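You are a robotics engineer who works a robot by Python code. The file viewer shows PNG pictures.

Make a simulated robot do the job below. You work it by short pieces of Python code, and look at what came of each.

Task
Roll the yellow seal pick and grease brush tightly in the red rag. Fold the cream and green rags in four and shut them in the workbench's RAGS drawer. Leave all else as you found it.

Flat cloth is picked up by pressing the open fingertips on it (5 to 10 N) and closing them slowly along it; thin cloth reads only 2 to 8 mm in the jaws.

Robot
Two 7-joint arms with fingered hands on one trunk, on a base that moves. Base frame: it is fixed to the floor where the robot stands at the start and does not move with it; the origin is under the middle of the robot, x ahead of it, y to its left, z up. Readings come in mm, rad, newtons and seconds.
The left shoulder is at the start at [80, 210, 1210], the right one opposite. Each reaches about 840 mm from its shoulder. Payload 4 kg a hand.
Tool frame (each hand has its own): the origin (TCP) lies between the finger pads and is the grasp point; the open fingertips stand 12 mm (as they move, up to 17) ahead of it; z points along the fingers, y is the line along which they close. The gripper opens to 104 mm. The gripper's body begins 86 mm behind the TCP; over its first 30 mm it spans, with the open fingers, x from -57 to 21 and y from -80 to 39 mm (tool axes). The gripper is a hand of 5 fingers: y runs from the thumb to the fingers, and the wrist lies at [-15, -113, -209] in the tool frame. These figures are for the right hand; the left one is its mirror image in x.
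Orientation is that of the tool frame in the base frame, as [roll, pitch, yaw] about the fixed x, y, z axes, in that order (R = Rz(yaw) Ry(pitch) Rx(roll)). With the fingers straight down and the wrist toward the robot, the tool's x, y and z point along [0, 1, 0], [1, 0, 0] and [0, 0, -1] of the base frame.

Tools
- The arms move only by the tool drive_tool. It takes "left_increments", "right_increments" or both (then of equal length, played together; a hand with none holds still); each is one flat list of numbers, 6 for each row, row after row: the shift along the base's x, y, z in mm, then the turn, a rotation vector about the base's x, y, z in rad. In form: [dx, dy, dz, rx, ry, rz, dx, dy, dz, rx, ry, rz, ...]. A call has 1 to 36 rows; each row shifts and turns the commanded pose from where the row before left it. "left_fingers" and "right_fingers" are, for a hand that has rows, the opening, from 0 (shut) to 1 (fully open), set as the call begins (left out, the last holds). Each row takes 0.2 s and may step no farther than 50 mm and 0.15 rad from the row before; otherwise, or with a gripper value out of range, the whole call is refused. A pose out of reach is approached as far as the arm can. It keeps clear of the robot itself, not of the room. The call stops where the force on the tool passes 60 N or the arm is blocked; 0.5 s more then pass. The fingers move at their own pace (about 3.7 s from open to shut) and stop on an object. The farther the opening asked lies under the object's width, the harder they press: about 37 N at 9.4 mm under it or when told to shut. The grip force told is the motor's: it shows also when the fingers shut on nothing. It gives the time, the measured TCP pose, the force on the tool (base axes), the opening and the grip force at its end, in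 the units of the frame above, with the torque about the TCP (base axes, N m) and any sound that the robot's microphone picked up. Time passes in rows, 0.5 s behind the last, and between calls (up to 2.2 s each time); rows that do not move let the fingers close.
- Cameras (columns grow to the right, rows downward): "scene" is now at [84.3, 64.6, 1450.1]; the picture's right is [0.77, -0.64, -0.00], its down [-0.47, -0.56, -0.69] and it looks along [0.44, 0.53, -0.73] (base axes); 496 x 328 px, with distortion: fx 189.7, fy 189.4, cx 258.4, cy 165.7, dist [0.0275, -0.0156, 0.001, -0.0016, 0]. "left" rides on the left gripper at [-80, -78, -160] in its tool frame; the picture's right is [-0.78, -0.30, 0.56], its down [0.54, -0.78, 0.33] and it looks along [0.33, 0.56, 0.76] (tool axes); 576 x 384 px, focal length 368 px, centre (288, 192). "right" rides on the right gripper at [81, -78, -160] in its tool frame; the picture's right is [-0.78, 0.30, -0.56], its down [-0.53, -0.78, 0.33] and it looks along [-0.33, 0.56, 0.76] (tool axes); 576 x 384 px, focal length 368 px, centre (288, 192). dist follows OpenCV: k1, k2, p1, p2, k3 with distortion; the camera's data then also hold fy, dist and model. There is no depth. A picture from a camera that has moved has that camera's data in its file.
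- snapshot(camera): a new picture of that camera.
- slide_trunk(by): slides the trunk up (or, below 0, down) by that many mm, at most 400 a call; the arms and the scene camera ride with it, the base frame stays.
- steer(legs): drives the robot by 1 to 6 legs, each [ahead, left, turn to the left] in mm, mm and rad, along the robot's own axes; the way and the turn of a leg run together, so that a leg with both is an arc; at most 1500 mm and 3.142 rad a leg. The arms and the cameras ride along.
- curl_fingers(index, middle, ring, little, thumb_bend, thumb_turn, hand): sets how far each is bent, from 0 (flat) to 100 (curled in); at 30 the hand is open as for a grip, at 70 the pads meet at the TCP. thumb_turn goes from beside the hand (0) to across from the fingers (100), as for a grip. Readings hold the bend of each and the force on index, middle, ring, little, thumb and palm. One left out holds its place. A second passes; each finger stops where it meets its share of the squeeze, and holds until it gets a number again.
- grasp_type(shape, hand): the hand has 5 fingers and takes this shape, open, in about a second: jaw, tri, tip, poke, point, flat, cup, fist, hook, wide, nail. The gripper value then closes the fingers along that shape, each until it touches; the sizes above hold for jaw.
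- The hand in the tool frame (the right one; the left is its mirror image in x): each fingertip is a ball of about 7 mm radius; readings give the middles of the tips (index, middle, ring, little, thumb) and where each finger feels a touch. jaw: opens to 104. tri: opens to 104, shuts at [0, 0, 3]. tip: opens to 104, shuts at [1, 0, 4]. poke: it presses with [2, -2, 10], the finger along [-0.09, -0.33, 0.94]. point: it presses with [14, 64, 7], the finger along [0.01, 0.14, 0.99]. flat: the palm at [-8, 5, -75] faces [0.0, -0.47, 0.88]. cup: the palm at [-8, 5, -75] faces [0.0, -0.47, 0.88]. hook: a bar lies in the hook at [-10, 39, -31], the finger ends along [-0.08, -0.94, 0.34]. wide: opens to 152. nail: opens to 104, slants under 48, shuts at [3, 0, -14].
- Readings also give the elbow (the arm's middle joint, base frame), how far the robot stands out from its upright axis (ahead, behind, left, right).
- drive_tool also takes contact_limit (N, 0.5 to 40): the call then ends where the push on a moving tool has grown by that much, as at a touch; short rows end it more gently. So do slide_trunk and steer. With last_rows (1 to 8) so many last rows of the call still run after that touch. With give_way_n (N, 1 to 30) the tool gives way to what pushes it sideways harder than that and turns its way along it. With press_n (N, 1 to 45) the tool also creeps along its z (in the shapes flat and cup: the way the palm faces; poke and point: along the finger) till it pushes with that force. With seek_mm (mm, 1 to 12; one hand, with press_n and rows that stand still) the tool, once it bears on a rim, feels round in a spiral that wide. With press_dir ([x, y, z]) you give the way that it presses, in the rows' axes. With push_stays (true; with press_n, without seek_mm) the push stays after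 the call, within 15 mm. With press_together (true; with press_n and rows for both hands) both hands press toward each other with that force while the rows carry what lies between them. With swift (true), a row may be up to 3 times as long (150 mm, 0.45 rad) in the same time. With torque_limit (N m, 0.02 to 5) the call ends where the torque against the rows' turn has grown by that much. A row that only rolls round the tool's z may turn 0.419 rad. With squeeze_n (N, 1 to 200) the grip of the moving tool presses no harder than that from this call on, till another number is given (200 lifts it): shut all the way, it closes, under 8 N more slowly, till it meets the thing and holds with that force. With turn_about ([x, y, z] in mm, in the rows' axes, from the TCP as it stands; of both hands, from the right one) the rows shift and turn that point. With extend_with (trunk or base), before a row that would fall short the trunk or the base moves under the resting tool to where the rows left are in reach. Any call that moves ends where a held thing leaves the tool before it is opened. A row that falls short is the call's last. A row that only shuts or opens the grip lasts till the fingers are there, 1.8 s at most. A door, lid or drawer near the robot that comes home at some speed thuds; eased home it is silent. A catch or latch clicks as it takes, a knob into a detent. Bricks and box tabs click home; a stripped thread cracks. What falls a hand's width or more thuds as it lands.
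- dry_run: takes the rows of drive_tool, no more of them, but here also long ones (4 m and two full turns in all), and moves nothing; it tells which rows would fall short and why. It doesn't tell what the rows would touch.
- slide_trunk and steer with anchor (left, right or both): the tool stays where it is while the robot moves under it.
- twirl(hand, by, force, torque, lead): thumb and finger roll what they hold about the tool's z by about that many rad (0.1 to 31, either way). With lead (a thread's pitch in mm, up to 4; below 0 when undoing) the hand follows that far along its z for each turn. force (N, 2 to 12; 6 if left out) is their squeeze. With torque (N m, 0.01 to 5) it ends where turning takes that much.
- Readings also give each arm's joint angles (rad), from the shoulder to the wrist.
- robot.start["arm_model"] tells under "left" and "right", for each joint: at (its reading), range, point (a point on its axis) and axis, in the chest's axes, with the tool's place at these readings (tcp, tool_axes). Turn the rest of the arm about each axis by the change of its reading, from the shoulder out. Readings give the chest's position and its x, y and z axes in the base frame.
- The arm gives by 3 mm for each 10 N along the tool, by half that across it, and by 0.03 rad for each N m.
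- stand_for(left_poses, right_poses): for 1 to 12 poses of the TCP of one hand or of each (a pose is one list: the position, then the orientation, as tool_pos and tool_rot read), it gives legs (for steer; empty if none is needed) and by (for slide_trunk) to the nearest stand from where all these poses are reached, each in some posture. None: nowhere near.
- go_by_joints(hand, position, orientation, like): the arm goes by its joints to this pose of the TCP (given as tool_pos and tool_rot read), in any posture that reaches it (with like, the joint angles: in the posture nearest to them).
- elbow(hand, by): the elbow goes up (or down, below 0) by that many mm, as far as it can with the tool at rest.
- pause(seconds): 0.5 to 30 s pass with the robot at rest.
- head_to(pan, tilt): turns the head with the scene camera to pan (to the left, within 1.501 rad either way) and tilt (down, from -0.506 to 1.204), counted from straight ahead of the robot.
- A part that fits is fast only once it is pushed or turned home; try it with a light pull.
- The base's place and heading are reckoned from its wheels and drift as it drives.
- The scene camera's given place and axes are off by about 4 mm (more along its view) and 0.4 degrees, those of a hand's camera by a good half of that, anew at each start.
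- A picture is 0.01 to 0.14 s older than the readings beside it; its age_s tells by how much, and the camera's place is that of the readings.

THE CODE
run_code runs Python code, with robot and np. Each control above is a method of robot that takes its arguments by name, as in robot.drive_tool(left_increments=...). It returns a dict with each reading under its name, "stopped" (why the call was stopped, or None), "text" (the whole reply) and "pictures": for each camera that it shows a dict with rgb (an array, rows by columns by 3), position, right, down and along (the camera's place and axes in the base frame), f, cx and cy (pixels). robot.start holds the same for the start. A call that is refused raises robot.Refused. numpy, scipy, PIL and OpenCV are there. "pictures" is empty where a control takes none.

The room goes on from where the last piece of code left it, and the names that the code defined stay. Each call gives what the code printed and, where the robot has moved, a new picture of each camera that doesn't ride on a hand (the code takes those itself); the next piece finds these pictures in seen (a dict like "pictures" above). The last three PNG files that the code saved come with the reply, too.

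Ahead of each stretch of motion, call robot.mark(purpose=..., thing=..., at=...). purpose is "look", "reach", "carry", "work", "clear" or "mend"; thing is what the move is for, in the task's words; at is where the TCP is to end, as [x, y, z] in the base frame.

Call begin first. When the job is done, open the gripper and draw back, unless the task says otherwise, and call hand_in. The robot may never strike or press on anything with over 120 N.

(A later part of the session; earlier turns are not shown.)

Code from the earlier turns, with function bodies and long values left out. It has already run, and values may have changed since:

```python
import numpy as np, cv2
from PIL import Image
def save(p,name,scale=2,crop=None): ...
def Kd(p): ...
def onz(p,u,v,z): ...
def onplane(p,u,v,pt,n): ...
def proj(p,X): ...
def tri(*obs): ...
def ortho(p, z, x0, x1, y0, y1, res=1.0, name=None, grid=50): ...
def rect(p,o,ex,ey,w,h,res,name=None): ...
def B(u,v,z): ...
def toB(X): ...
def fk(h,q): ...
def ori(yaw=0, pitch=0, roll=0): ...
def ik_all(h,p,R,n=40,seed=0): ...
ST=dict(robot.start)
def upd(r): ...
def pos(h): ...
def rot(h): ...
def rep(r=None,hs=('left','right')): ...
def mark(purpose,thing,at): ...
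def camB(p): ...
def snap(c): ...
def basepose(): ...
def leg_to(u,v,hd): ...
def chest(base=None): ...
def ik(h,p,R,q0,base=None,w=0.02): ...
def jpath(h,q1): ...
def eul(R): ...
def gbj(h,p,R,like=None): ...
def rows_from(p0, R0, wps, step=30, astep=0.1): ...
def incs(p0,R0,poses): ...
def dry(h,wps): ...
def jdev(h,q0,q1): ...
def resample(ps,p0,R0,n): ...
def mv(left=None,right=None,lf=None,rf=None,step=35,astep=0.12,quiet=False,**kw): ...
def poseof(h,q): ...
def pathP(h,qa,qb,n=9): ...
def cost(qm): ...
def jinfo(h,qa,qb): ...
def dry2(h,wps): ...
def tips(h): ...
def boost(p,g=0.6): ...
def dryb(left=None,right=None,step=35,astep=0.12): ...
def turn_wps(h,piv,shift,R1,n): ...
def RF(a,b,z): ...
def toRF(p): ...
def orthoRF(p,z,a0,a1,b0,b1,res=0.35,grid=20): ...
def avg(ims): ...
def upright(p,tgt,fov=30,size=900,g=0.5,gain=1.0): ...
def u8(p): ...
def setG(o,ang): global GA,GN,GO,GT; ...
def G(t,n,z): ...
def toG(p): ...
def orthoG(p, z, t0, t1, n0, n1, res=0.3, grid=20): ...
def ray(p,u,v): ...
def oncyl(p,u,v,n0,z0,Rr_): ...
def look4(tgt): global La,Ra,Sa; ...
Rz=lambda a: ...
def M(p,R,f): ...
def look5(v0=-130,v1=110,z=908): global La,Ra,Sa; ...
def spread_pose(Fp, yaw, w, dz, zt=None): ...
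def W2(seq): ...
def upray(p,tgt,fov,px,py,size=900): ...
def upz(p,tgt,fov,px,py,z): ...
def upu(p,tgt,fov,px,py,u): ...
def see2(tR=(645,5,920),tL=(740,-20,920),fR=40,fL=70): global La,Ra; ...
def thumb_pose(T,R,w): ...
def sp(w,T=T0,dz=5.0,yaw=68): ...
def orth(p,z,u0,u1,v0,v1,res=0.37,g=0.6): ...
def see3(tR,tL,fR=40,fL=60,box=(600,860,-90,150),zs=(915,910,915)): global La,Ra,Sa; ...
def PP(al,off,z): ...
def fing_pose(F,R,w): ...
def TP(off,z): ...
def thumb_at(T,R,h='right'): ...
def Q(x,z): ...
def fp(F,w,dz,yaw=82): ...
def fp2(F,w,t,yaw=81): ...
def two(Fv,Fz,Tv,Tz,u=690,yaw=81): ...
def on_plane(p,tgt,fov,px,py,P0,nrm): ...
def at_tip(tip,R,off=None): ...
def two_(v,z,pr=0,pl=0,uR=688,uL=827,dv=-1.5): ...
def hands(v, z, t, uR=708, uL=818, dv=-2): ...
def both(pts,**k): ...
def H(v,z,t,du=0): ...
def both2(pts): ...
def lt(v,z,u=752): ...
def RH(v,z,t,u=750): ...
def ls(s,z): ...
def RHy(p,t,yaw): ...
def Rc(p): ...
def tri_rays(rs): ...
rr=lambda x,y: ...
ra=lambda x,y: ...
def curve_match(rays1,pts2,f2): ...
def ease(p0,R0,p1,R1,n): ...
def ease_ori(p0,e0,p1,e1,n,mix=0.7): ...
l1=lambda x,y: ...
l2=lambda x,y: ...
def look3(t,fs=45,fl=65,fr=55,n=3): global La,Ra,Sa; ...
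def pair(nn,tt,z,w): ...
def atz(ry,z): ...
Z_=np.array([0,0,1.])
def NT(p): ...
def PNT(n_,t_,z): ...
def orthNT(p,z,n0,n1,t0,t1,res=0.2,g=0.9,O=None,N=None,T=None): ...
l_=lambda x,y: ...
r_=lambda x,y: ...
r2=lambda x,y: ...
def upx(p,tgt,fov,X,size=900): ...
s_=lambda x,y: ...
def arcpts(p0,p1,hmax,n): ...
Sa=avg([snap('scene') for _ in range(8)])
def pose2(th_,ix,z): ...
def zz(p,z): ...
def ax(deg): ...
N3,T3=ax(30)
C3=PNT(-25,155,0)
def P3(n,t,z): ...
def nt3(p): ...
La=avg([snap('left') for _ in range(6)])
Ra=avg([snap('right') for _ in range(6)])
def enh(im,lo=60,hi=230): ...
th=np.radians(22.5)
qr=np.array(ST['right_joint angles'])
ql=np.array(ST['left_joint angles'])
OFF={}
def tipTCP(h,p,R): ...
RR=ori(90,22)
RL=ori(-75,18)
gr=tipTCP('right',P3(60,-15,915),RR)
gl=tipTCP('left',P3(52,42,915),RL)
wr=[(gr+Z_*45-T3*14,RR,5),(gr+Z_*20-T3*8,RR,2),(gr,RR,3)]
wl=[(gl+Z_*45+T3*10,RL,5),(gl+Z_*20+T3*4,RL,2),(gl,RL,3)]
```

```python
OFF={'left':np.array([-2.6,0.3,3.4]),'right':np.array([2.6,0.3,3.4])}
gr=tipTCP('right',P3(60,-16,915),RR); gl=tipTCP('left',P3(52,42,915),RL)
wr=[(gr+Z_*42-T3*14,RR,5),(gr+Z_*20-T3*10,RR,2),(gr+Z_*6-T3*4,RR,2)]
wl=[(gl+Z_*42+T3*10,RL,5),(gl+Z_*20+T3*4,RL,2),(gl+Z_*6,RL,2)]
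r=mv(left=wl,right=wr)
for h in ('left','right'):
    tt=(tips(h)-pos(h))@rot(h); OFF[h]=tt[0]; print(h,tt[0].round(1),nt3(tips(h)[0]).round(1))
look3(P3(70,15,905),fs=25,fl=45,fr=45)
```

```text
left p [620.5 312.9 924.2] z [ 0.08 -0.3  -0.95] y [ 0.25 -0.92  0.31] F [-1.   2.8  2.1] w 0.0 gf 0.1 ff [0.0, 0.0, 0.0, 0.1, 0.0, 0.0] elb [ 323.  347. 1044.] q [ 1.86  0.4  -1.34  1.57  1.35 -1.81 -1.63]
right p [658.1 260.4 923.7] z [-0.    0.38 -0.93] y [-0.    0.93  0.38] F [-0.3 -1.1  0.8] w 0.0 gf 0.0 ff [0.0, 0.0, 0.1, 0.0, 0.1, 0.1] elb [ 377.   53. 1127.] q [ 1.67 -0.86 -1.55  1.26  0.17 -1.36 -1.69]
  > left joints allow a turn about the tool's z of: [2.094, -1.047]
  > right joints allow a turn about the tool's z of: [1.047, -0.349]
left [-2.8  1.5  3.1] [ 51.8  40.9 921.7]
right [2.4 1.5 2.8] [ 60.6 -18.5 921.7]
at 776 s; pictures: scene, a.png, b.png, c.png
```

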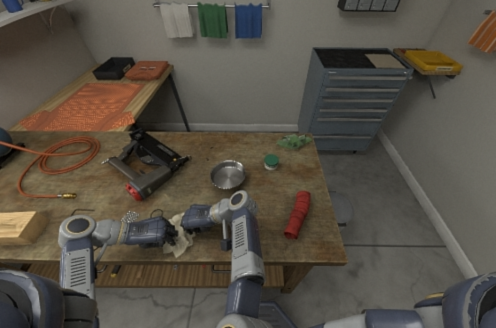

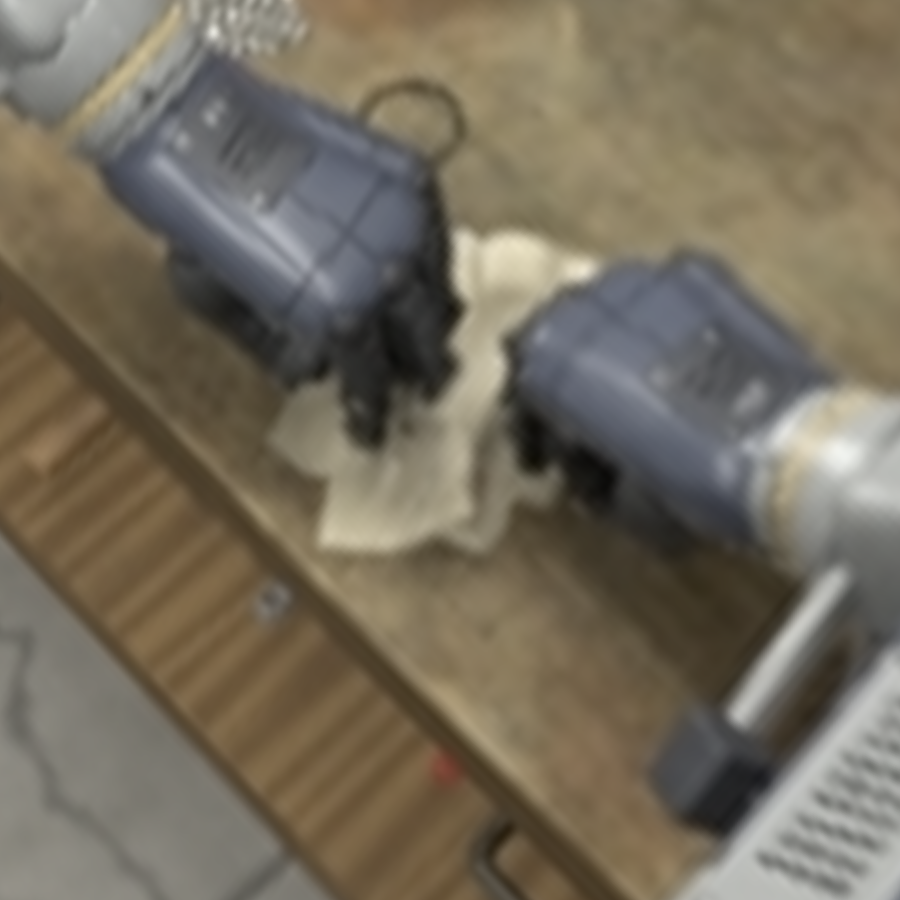

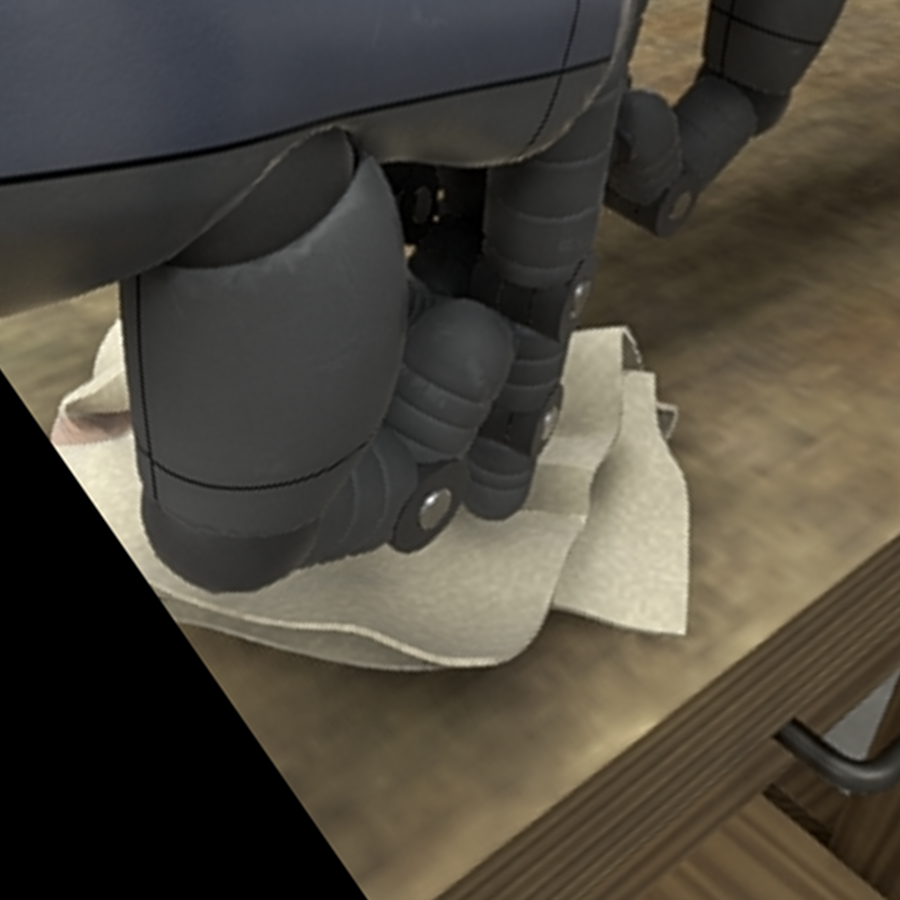

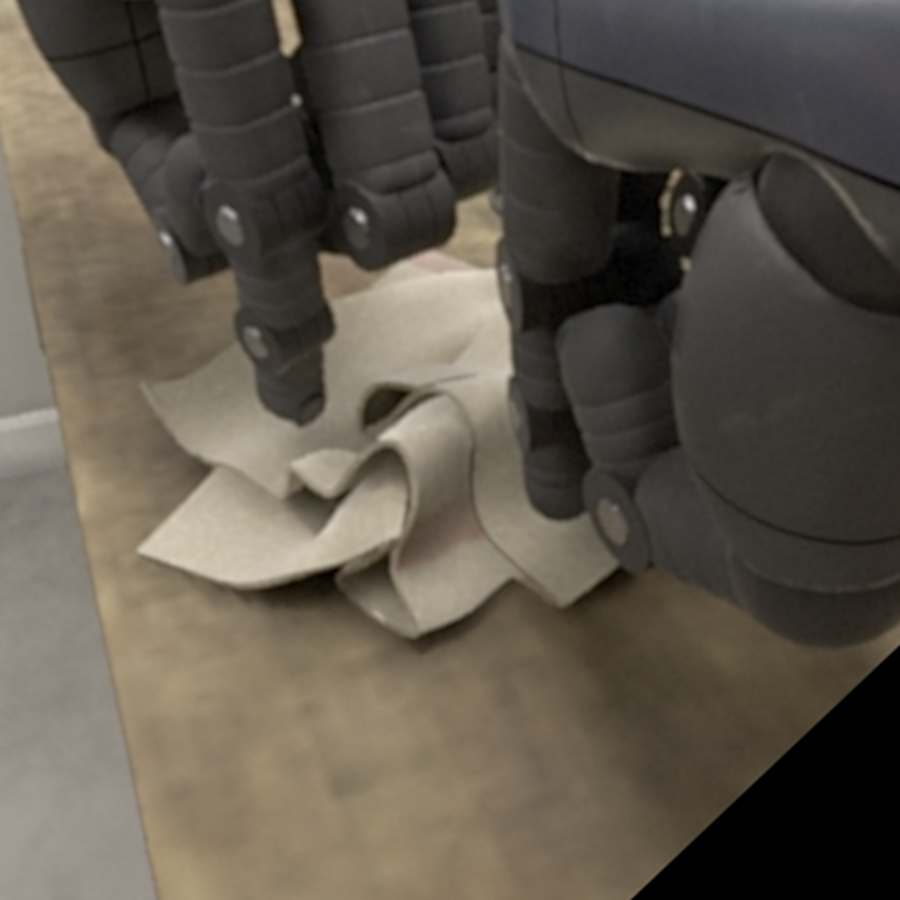

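```python
gr=tipTCP('right',P3(60,-14,912.5),RR); gl=tipTCP('left',P3(52,42,912),RL)
r=mv(left=[(gl,RL,3)],right=[(gr,RR,3)],quiet=True)
r=mv(left=[(pos('left'),RL,3)],right=[(pos('right'),RR,3)],press_n=5,press_dir=[0,0,-1],quiet=True); rep(r)
print([nt3(tips(h)[0]).round(1) for h in ('left','right')])
mark('mend','cream rag',pos('right')-T3*27)
r=mv(left=[(pos('left'),RL,8)],right=[(pos('right')-T3*27-N3*3,RR,8)],press_n=5,press_dir=[0,0,-1])
print([nt3(tips(h)[0]).round(1) for h in ('left','right')])
look3(P3(70,5,905),fs=25,fl=45,fr=45)
```

```text
left p [619.6 314.1 912.7] z [ 0.08 -0.3  -0.95] y [ 0.25 -0.92  0.31] F [-0.2  1.   1.9] w 0.0 gf 0.0 ff [0.1, 0.0, 0.0, 0.0, 0.0, 0.0] elb [ 323.  344. 1043.] q [ 1.86  0.39 -1.35  1.54  1.34 -1.8  -1.67]
right p [654.8 263.6 912.5] z [ 0.01  0.38 -0.93] y [0.   0.93 0.38] F [-0.4  0.4  2.9] w 0.0 gf 0.1 ff [0.0, 0.0, 0.0, 0.0, 0.1, 0.1] elb [ 373.   50. 1124.] q [ 1.66 -0.85 -1.54  1.24  0.19 -1.31 -1.71]
[array([ 52.3,  43.6, 910.3]), array([ 59.6, -15.8, 909.1])]
left p [619.1 314.2 912.2] z [ 0.08 -0.3  -0.95] y [ 0.24 -0.92  0.31] F [0.4 1.9 4.7] w 0.0 gf 0.1 ff [0.1, 0.0, 0.0, 0.0, 0.1, 0.0] elb [ 323.  347. 1043.] q [ 1.85  0.4  -1.35  1.53  1.34 -1.8  -1.68]
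right p [665.  240.1 912.2] z [ 0.    0.38 -0.93] y [0.   0.93 0.38] F [-2.   2.5  6.3] w 0.0 gf 0.0 ff [0.0, 0.0, 0.1, 0.0, 0.0, 0.0] elb [ 384.   46. 1119.] q [ 1.7  -0.83 -1.54  1.26  0.2  -1.39 -1.73]
  > left joints allow a turn about the tool's z of: [2.094, -1.047]
  > right joints allow a turn about the tool's z of: [1.222, -0.175]
[array([ 52.4,  43.7, 910.2]), array([ 50.9, -46.3, 909.3])]
at 780 s; pictures: scene, a.png, b.png, c.png
```

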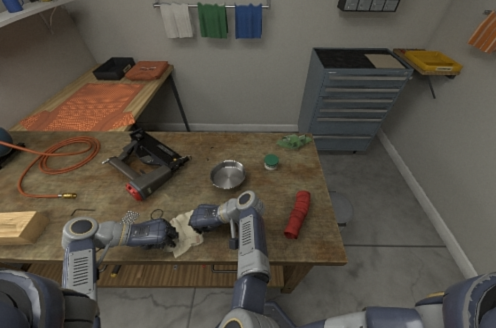

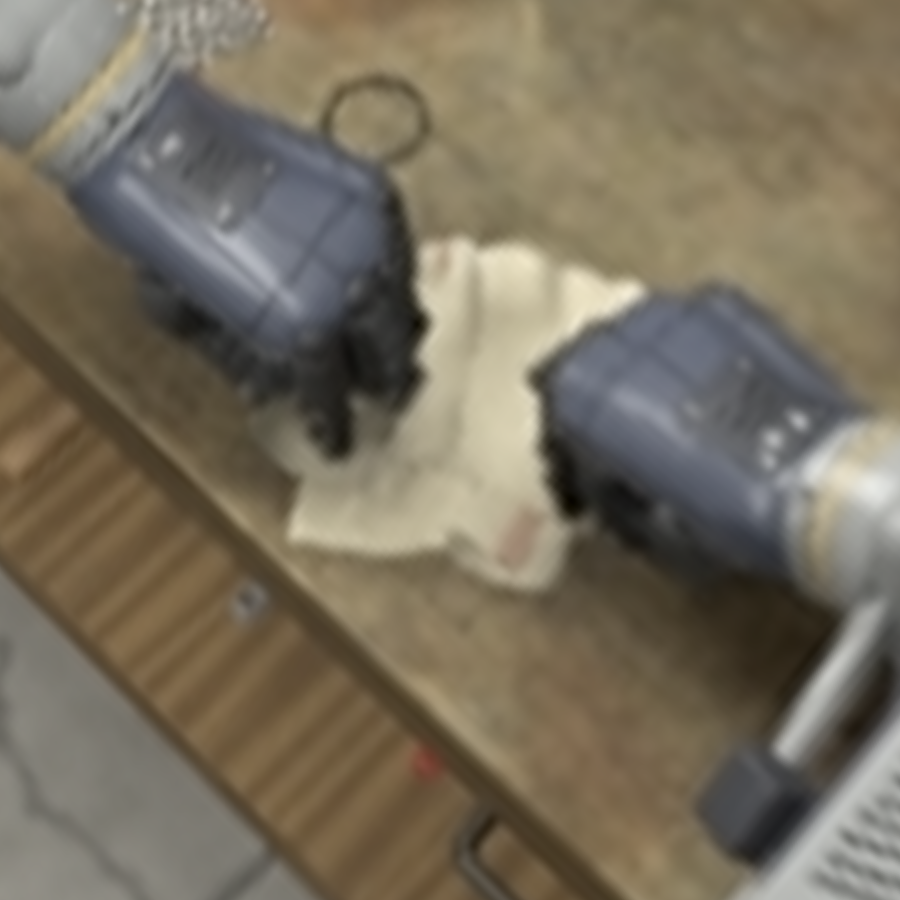

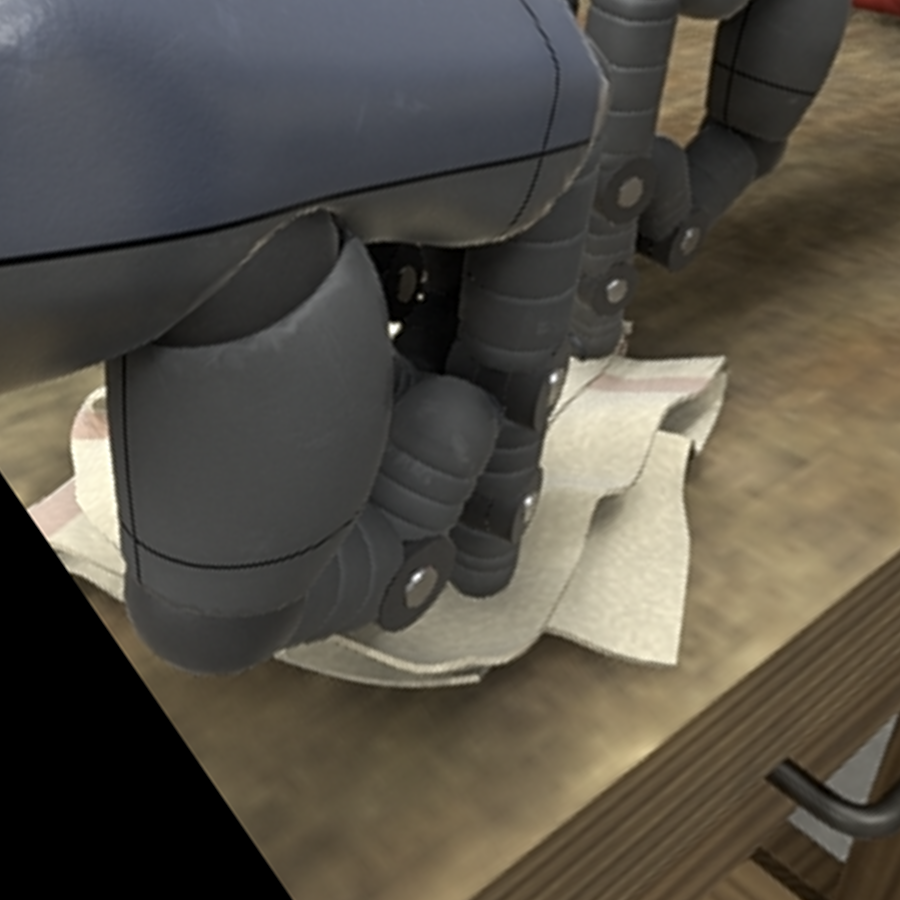

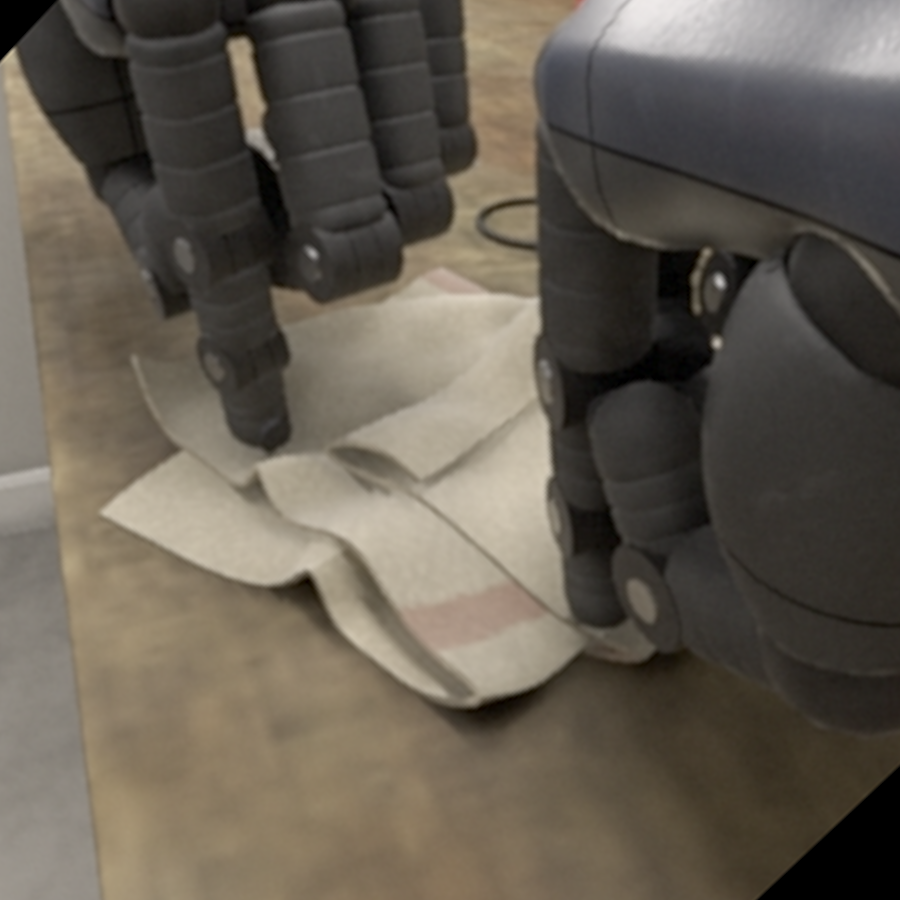

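```python
for im,nm,g in ((Sa,'a',0.9),(La,'b',0.9),(Ra,'c',0.7)):
    Image.fromarray(orthNT(im,906,-10,190,-90,110,0.22,g,O=C3,N=N3,T=T3)).save(nm+'.png')
```

```text
at 780 s; pictures: a.png, b.png, c.png
```

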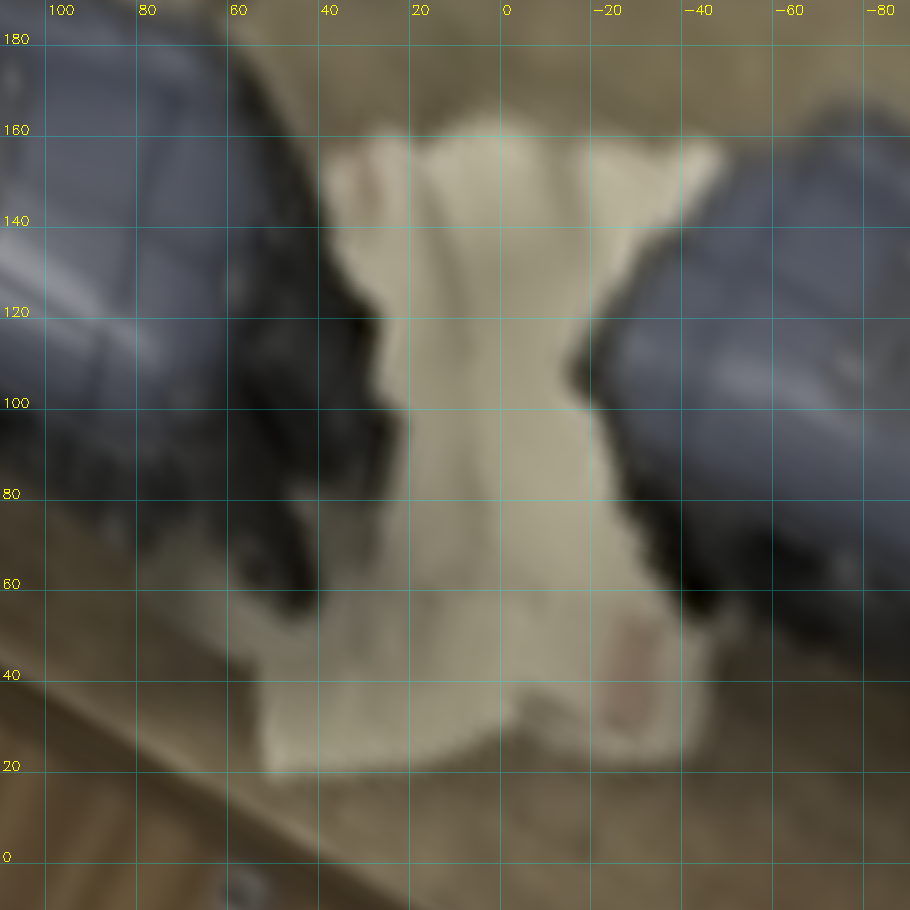

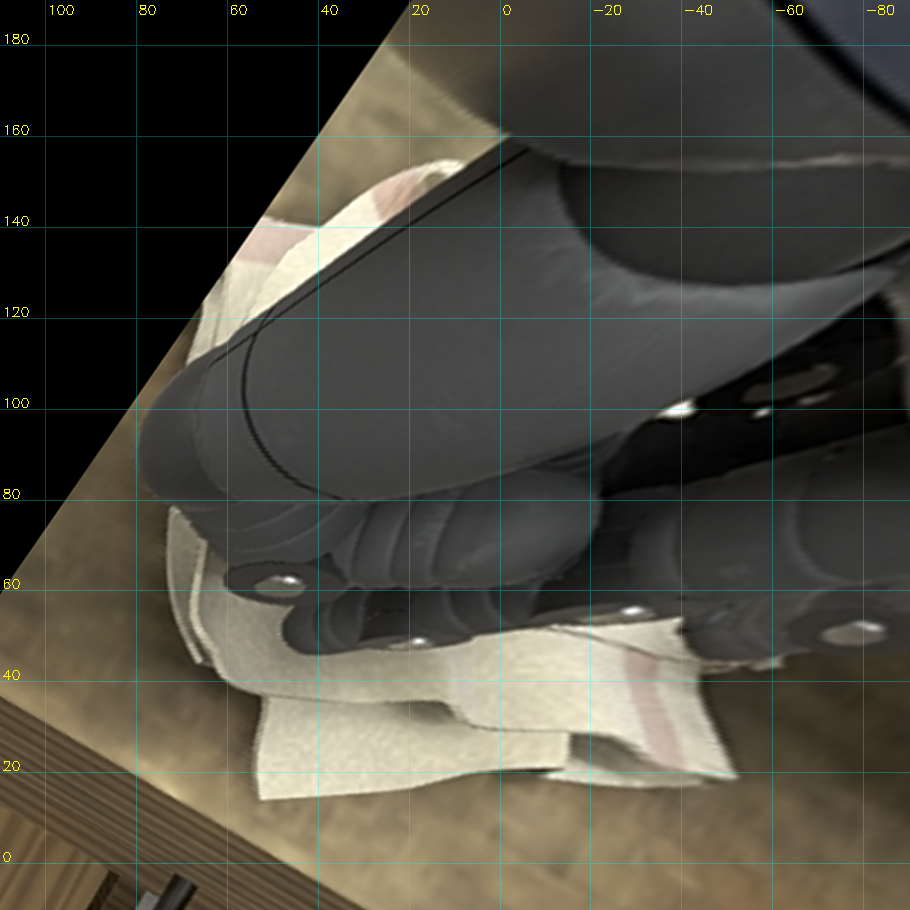

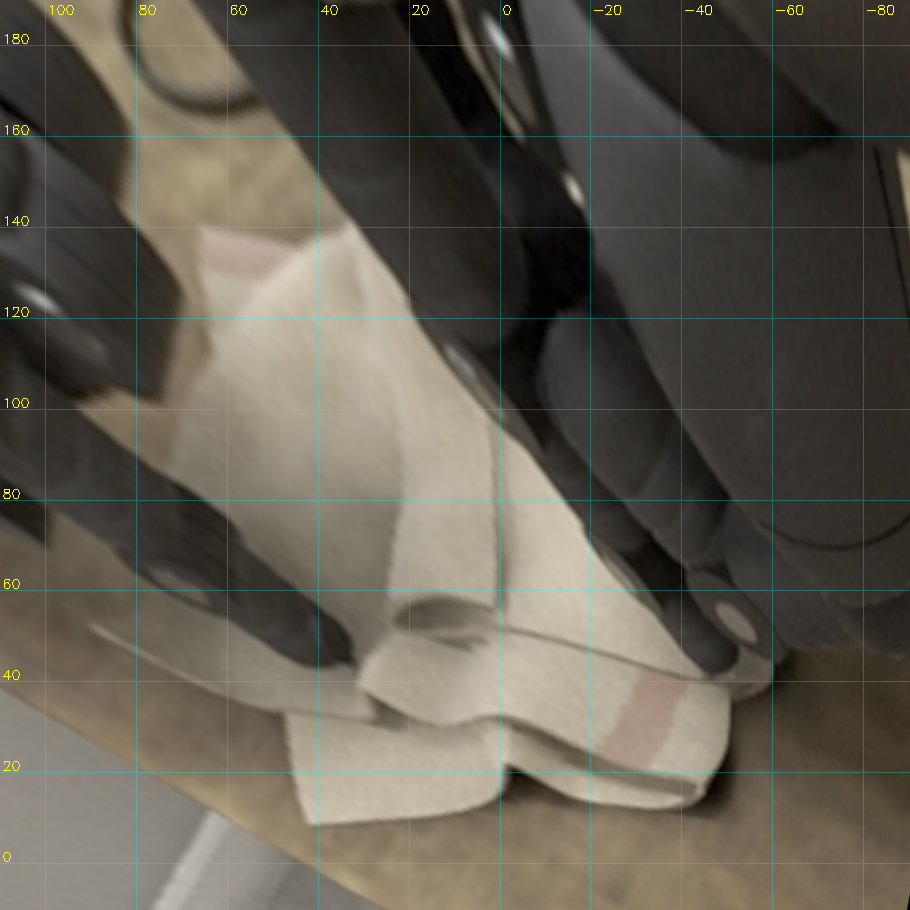

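```python
def hookpath(n_,t0,RLx):
    f=lambda n,t,z: tipTCP('left',P3(n,t,z),RLx)
    return [(pos('left')+Z_*12,RL,2),(f(n_-12,25,932),RLx,2),(f(n_,t0,926),RLx,2),(f(n_,t0,912),RLx,2),(f(n_,62,912),RLx,6)]
for n_,t0,e in ((85,-9,(-75,18)),(100,-9,(-75,18)),(110,-6,(-75,18)),(85,-9,(-75,25)),(85,-9,(-55,22)),(85,-9,(-95,22))):
    print(n_,t0,e,end=' '); dryb(left=hookpath(n_,t0,ori(*e)))
```

```text
85 -9 (-75, 18) 14 ['every row is in reach']
100 -9 (-75, 18) 14 ['every row is in reach']
110 -6 (-75, 18) 14 ['every row is in reach']
85 -9 (-75, 25) 14 ['every row is in reach']
85 -9 (-55, 22) 14 ['every row is in reach']
85 -9 (-95, 22) 14 ['every row is in reach']
at 780 s; pictures: scene
```

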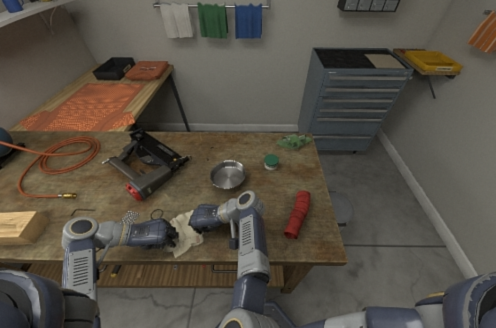

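```python
RLx=ori(-75,19)
f3=lambda n,t,z: tipTCP('left',P3(n,t,z),RLx)
mark('mend','cream rag',f3(82,-9,912))
r=mv(left=[(pos('left')+Z_*12,RL,2),(f3(70,22,930),RLx,2),(f3(82,-9,926),RLx,3),(f3(82,-10,911.5),RLx,3)])
rep(None,['right'])
print([nt3(tips(h)[0]).round(1) for h in ('left','right')])
look3(P3(80,10,905),fs=25,fl=45,fr=40)
```

```text
left p [672.6 283.9 912.9] z [ 0.08 -0.31 -0.95] y [ 0.25 -0.91  0.32] F [3.1 0.1 4.3] w 0.0 gf 0.2 ff [0.0, 0.0, 0.0, 0.0, 0.0, 0.0] elb [ 355.  366. 1048.] q [ 1.57  0.44 -1.25  1.46  1.39 -1.64 -1.57]
  > left joints allow a turn about the tool's z of: [2.094, -1.047]
right p [665.1 239.3 912. ] z [ 0.    0.38 -0.93] y [0.   0.93 0.38] F [-3.4  0.1  7.1] w 0.0 gf 0.1 ff [0.0, 0.0, 0.1, 0.1, 0.1, 0.0] elb [ 383.   46. 1119.] q [ 1.7  -0.83 -1.54  1.26  0.2  -1.39 -1.73]
[array([ 83.5,  -9.6, 910. ]), array([ 50.6, -47. , 909.1])]
at 783 s; pictures: scene, a.png, b.png, c.png
```

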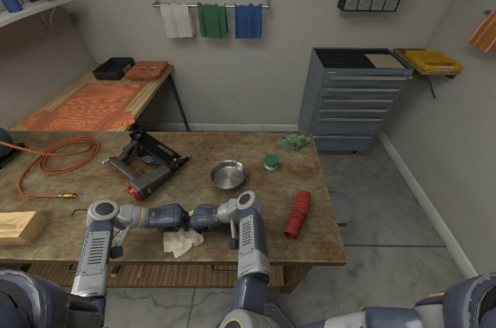

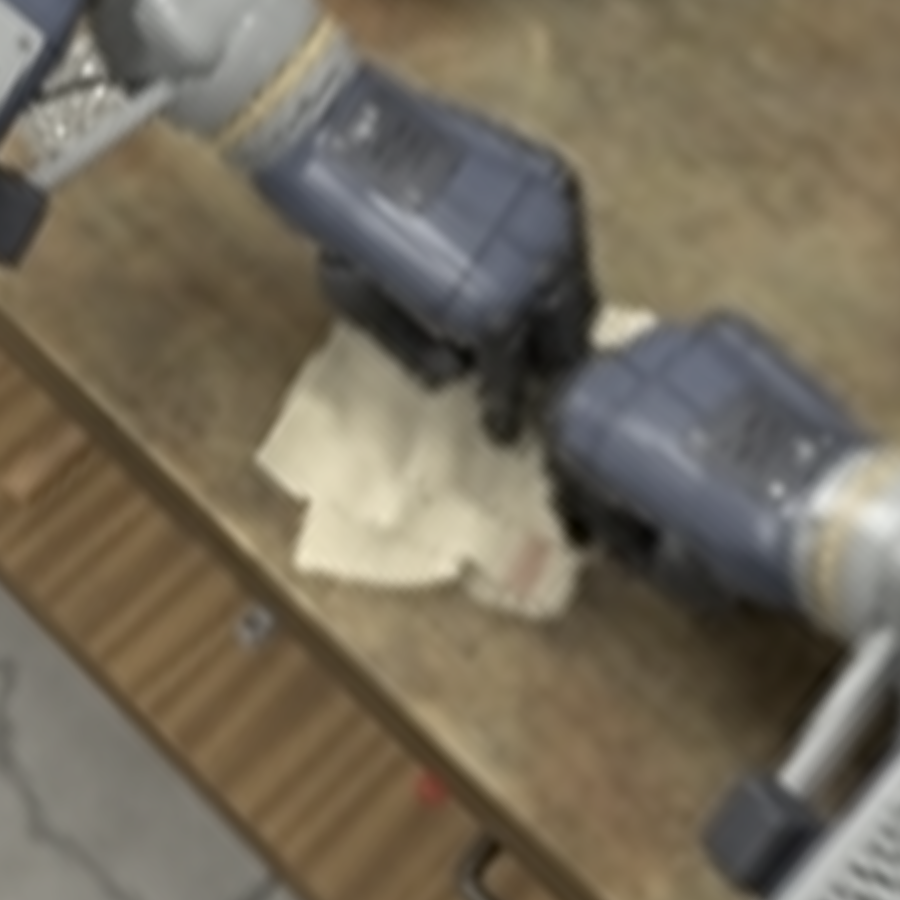

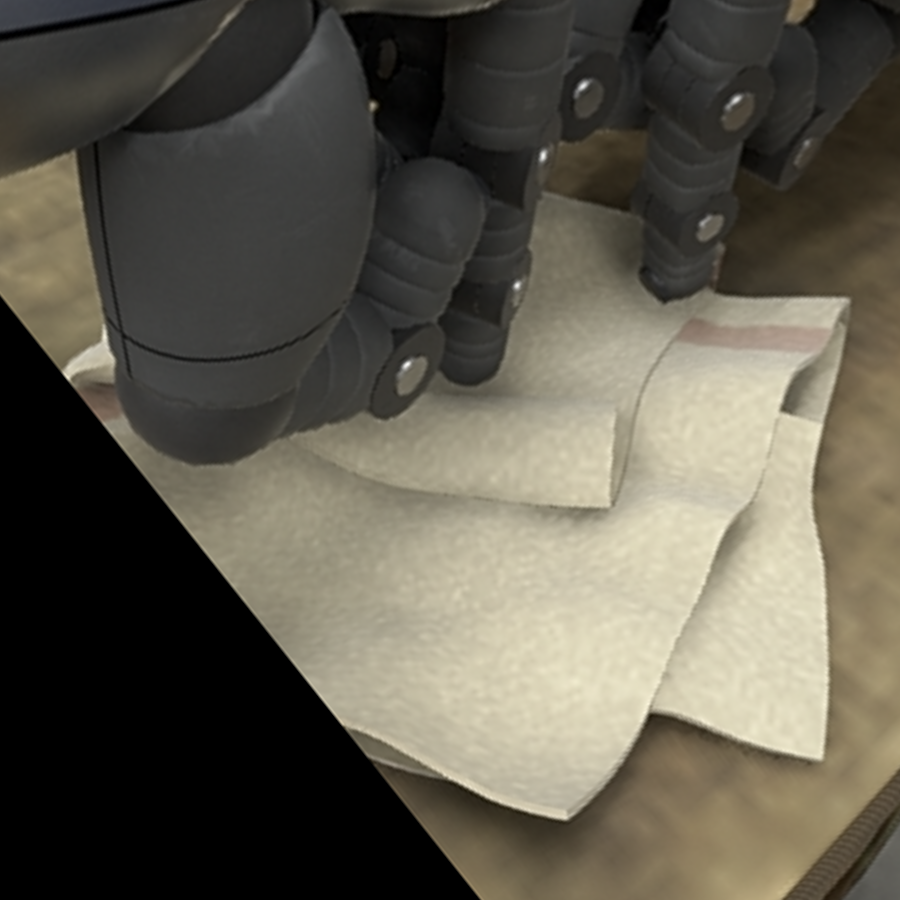

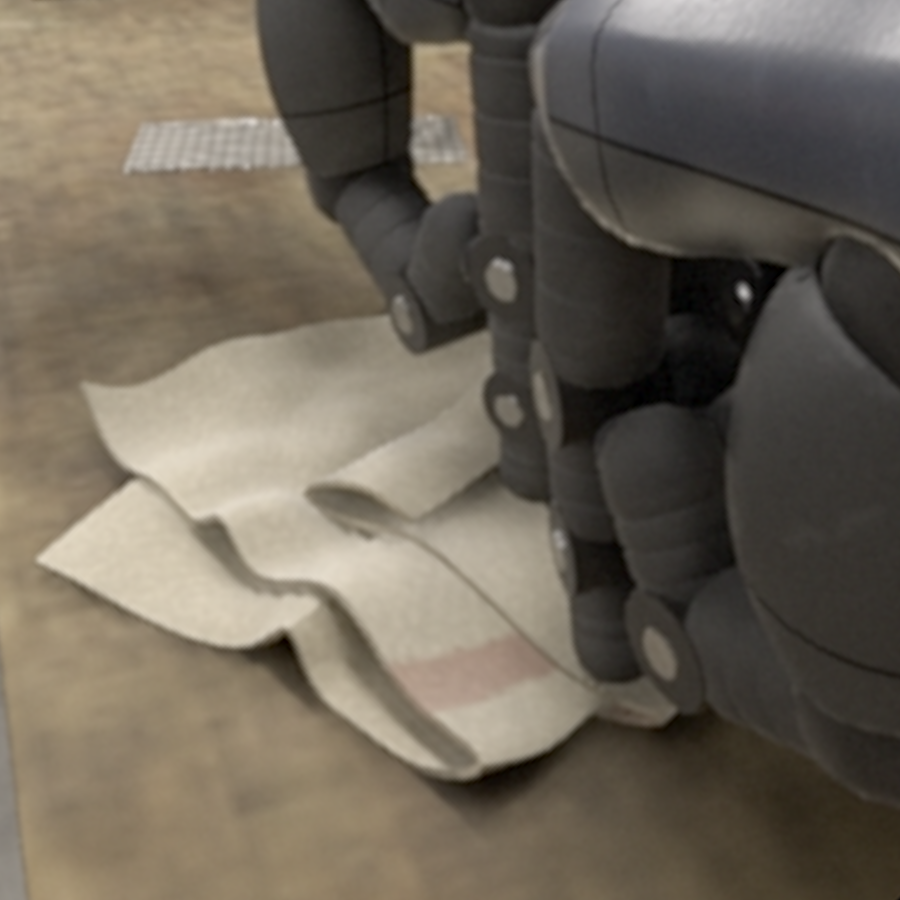

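```python
mark('mend','cream rag',f3(88,46,912))
p0=pos('left')
r=mv(left=[(p0+Z_*1.6+T3*3,RLx,1),(p0+Z_*2.2+T3*28+N3*2,RLx,4),(p0+Z_*2.2+T3*54+N3*4,RLx,4)])
print([nt3(tips(h)[0]).round(1) for h in ('left','right')])
look3(P3(85,20,905),fs=25,fl=50,fr=40)
```

```text
left p [648.9 332.7 914.6] z [ 0.09 -0.31 -0.95] y [ 0.24 -0.91  0.33] F [0.6 2.8 1.2] w 0.0 gf 0.1 ff [0.0, 0.1, 0.0, 0.0, 0.1, 0.0] elb [ 343.  380. 1055.] q [ 1.66  0.5  -1.23  1.41  1.44 -1.74 -1.68]
  > left joints allow a turn about the tool's z of: [1.92, -1.396]
[array([ 86.8,  44.7, 912.5]), array([ 50.8, -47.2, 909.4])]
at 785 s; pictures: scene, a.png, b.png, c.png
```

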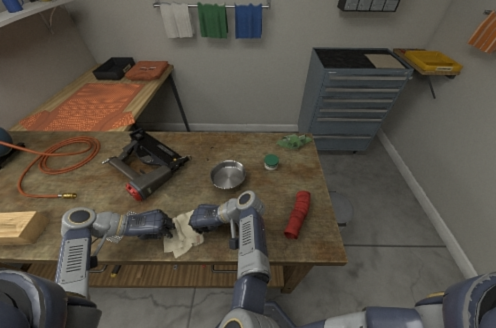

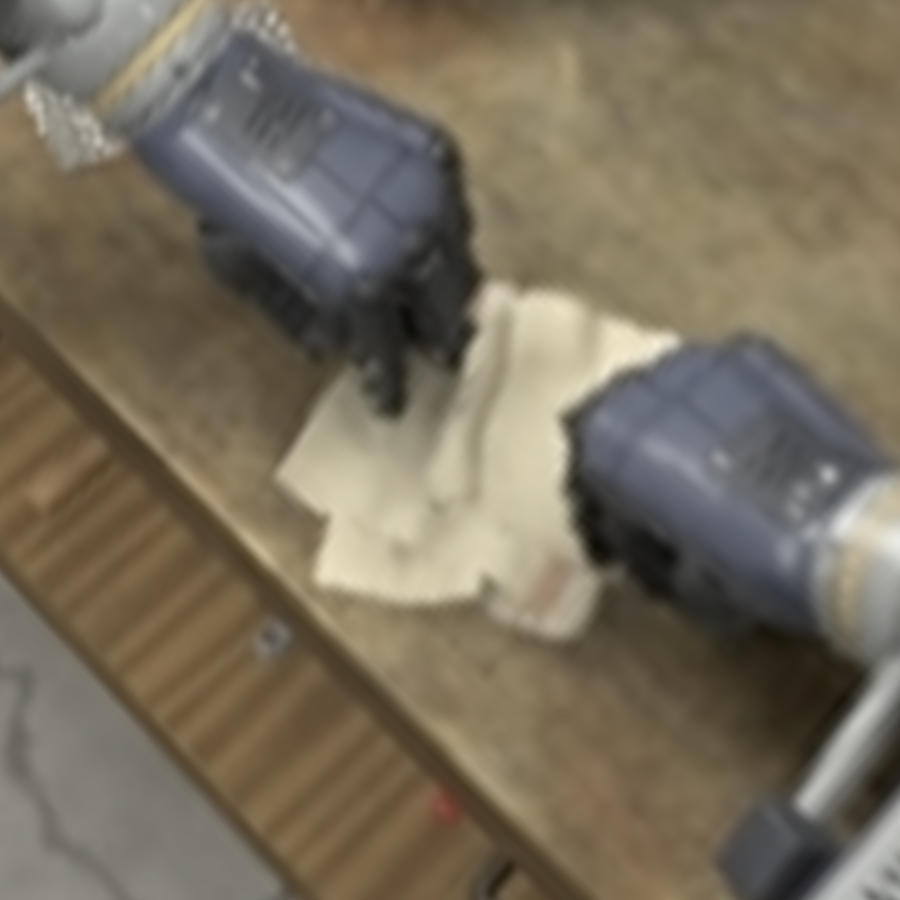

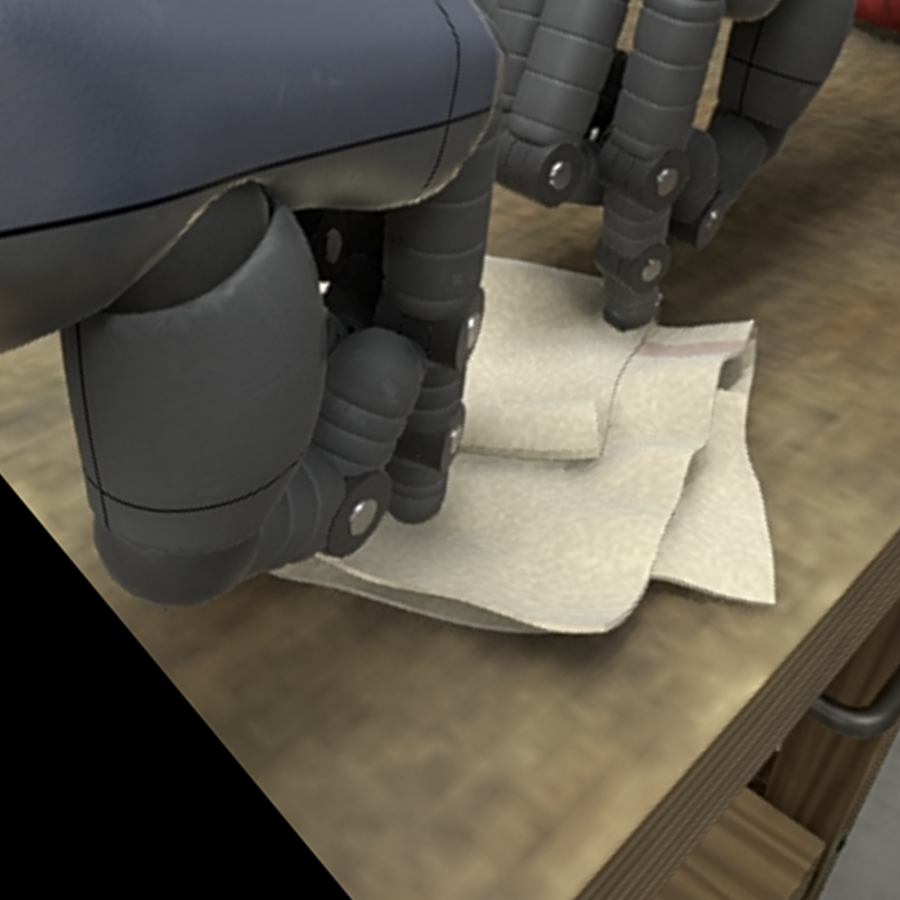

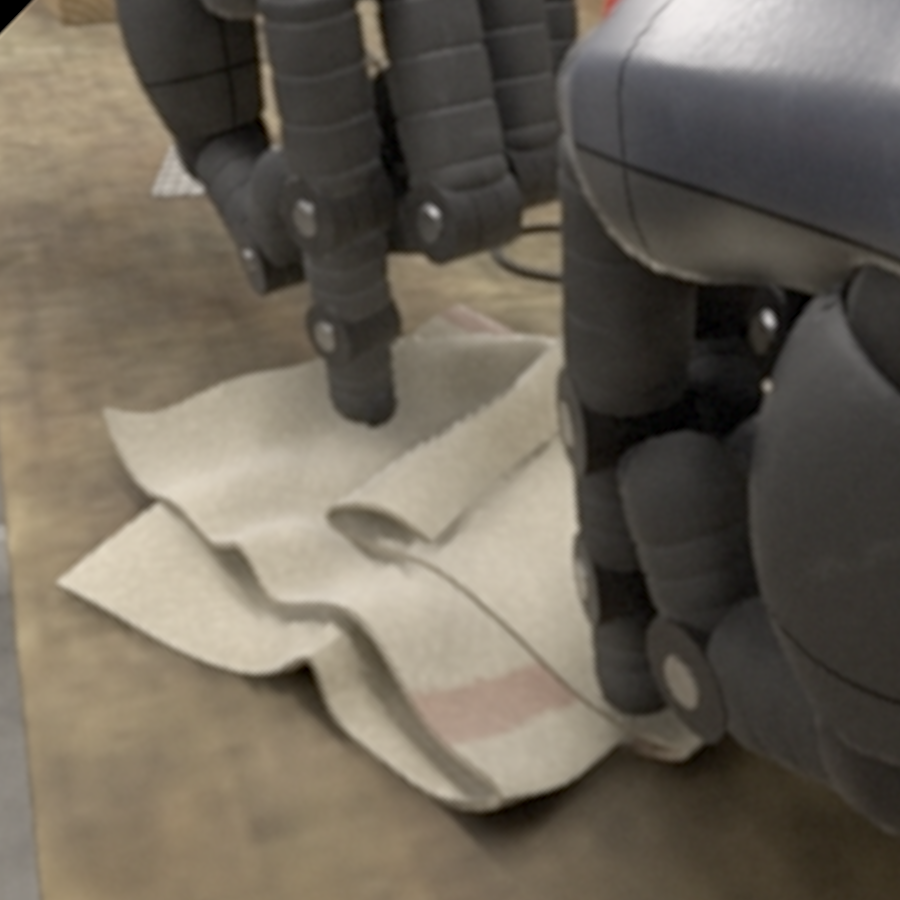

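```python
RRx=ori(92,24)
g3=lambda n,t,z: tipTCP('right',P3(n,t,z),RRx)
mark('mend','cream rag',g3(122,-42,912))
wr=[(pos('right')+Z_*14,RR,2),(g3(90,-46,930),RRx,2),(g3(122,-43,926),RRx,2),(g3(122,-42,918),RRx,2)]
wl=[(pos('left')+Z_*14,RLx,2),(f3(105,52,935),RLx,2),(f3(125,55,940),RLx,2),(f3(132,55,940),RLx,2)]
dryb(left=wl,right=wr)
```

```text
8 ['right hand would fall short: row 5, 6, 8 (row 5: joint 1 at its end (1 is at the shoulder); short by 16.0 mm and 0.0 rad; another posture of the arm reaches the last pose; with extend_with the robot looks for a place from which the rows are in reach)']
at 785 s; pictures: scene
```

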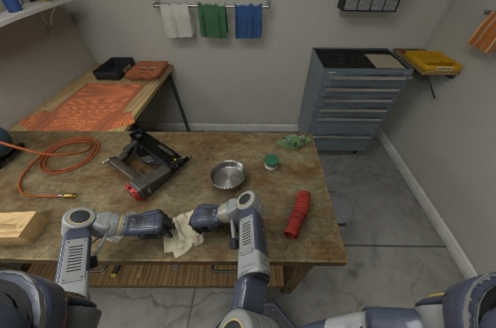

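```python
for e in ((80,24),(70,24),(60,24)):
    RRx=ori(*e)
    wr=[(pos('right')+Z_*14,RR,2),(g3(90,-46,930),ori((90+e[0])/2,23),2),(g3(122,-43,926),RRx,2),(g3(122,-42,911),RRx,2)]
    print(e,end=' '); dryb(left=wl,right=wr)
```

```text
(80, 24) 8 ['every row is in reach']
(70, 24) 8 ['every row is in reach']
(60, 24) 8 ['every row is in reach']
at 785 s; pictures: scene
```

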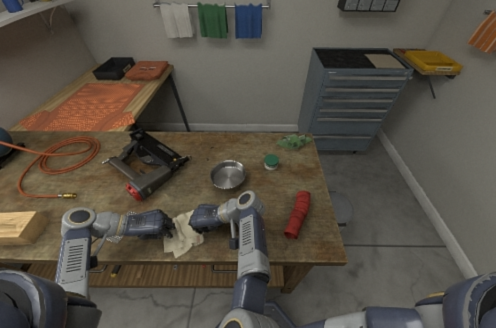

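```python
RRx=ori(70,23)
wr=[(pos('right')+Z_*14,RR,2),(g3(90,-46,930),ori(80,23),2),(g3(122,-43,926),RRx,2),(g3(122,-42,919),RRx,2)]
r=mv(left=wl,right=wr)
print([nt3(tips(h)[0]).round(1) for h in ('left','right')])
look3(P3(130,15,905),fs=25,fl=45,fr=40)
```

```text
left p [682.8 365.7 942.2] z [ 0.09 -0.32 -0.94] y [ 0.24 -0.91  0.33] F [-1.6  0.3  1.8] w 0.0 gf 0.0 ff [0.0, 0.1, 0.0, 0.1, 0.0, 0.1] elb [ 374.  421. 1079.] q [ 1.47  0.66 -1.11  1.28  1.55 -1.73 -1.65]
right p [722.6 268.3 918.5] z [ 0.13  0.36 -0.92] y [0.31 0.87 0.38] F [-1.9 -0.5  0.6] w 0.0 gf 0.1 ff [0.1, 0.1, 0.0, 0.0, 0.0, 0.0] elb [ 380.   63. 1139.] q [ 1.68 -0.91 -1.5   1.21  0.16 -1.02 -1.58]
  > left joints allow a turn about the tool's z of: [1.745, -2.269]
  > right joints allow a turn about the tool's z of: [0.873, -0.349]
[array([132.7,  56.3, 940.2]), array([118.8, -44.7, 915.8])]
at 787 s; pictures: scene, a.png, b.png, c.png
```

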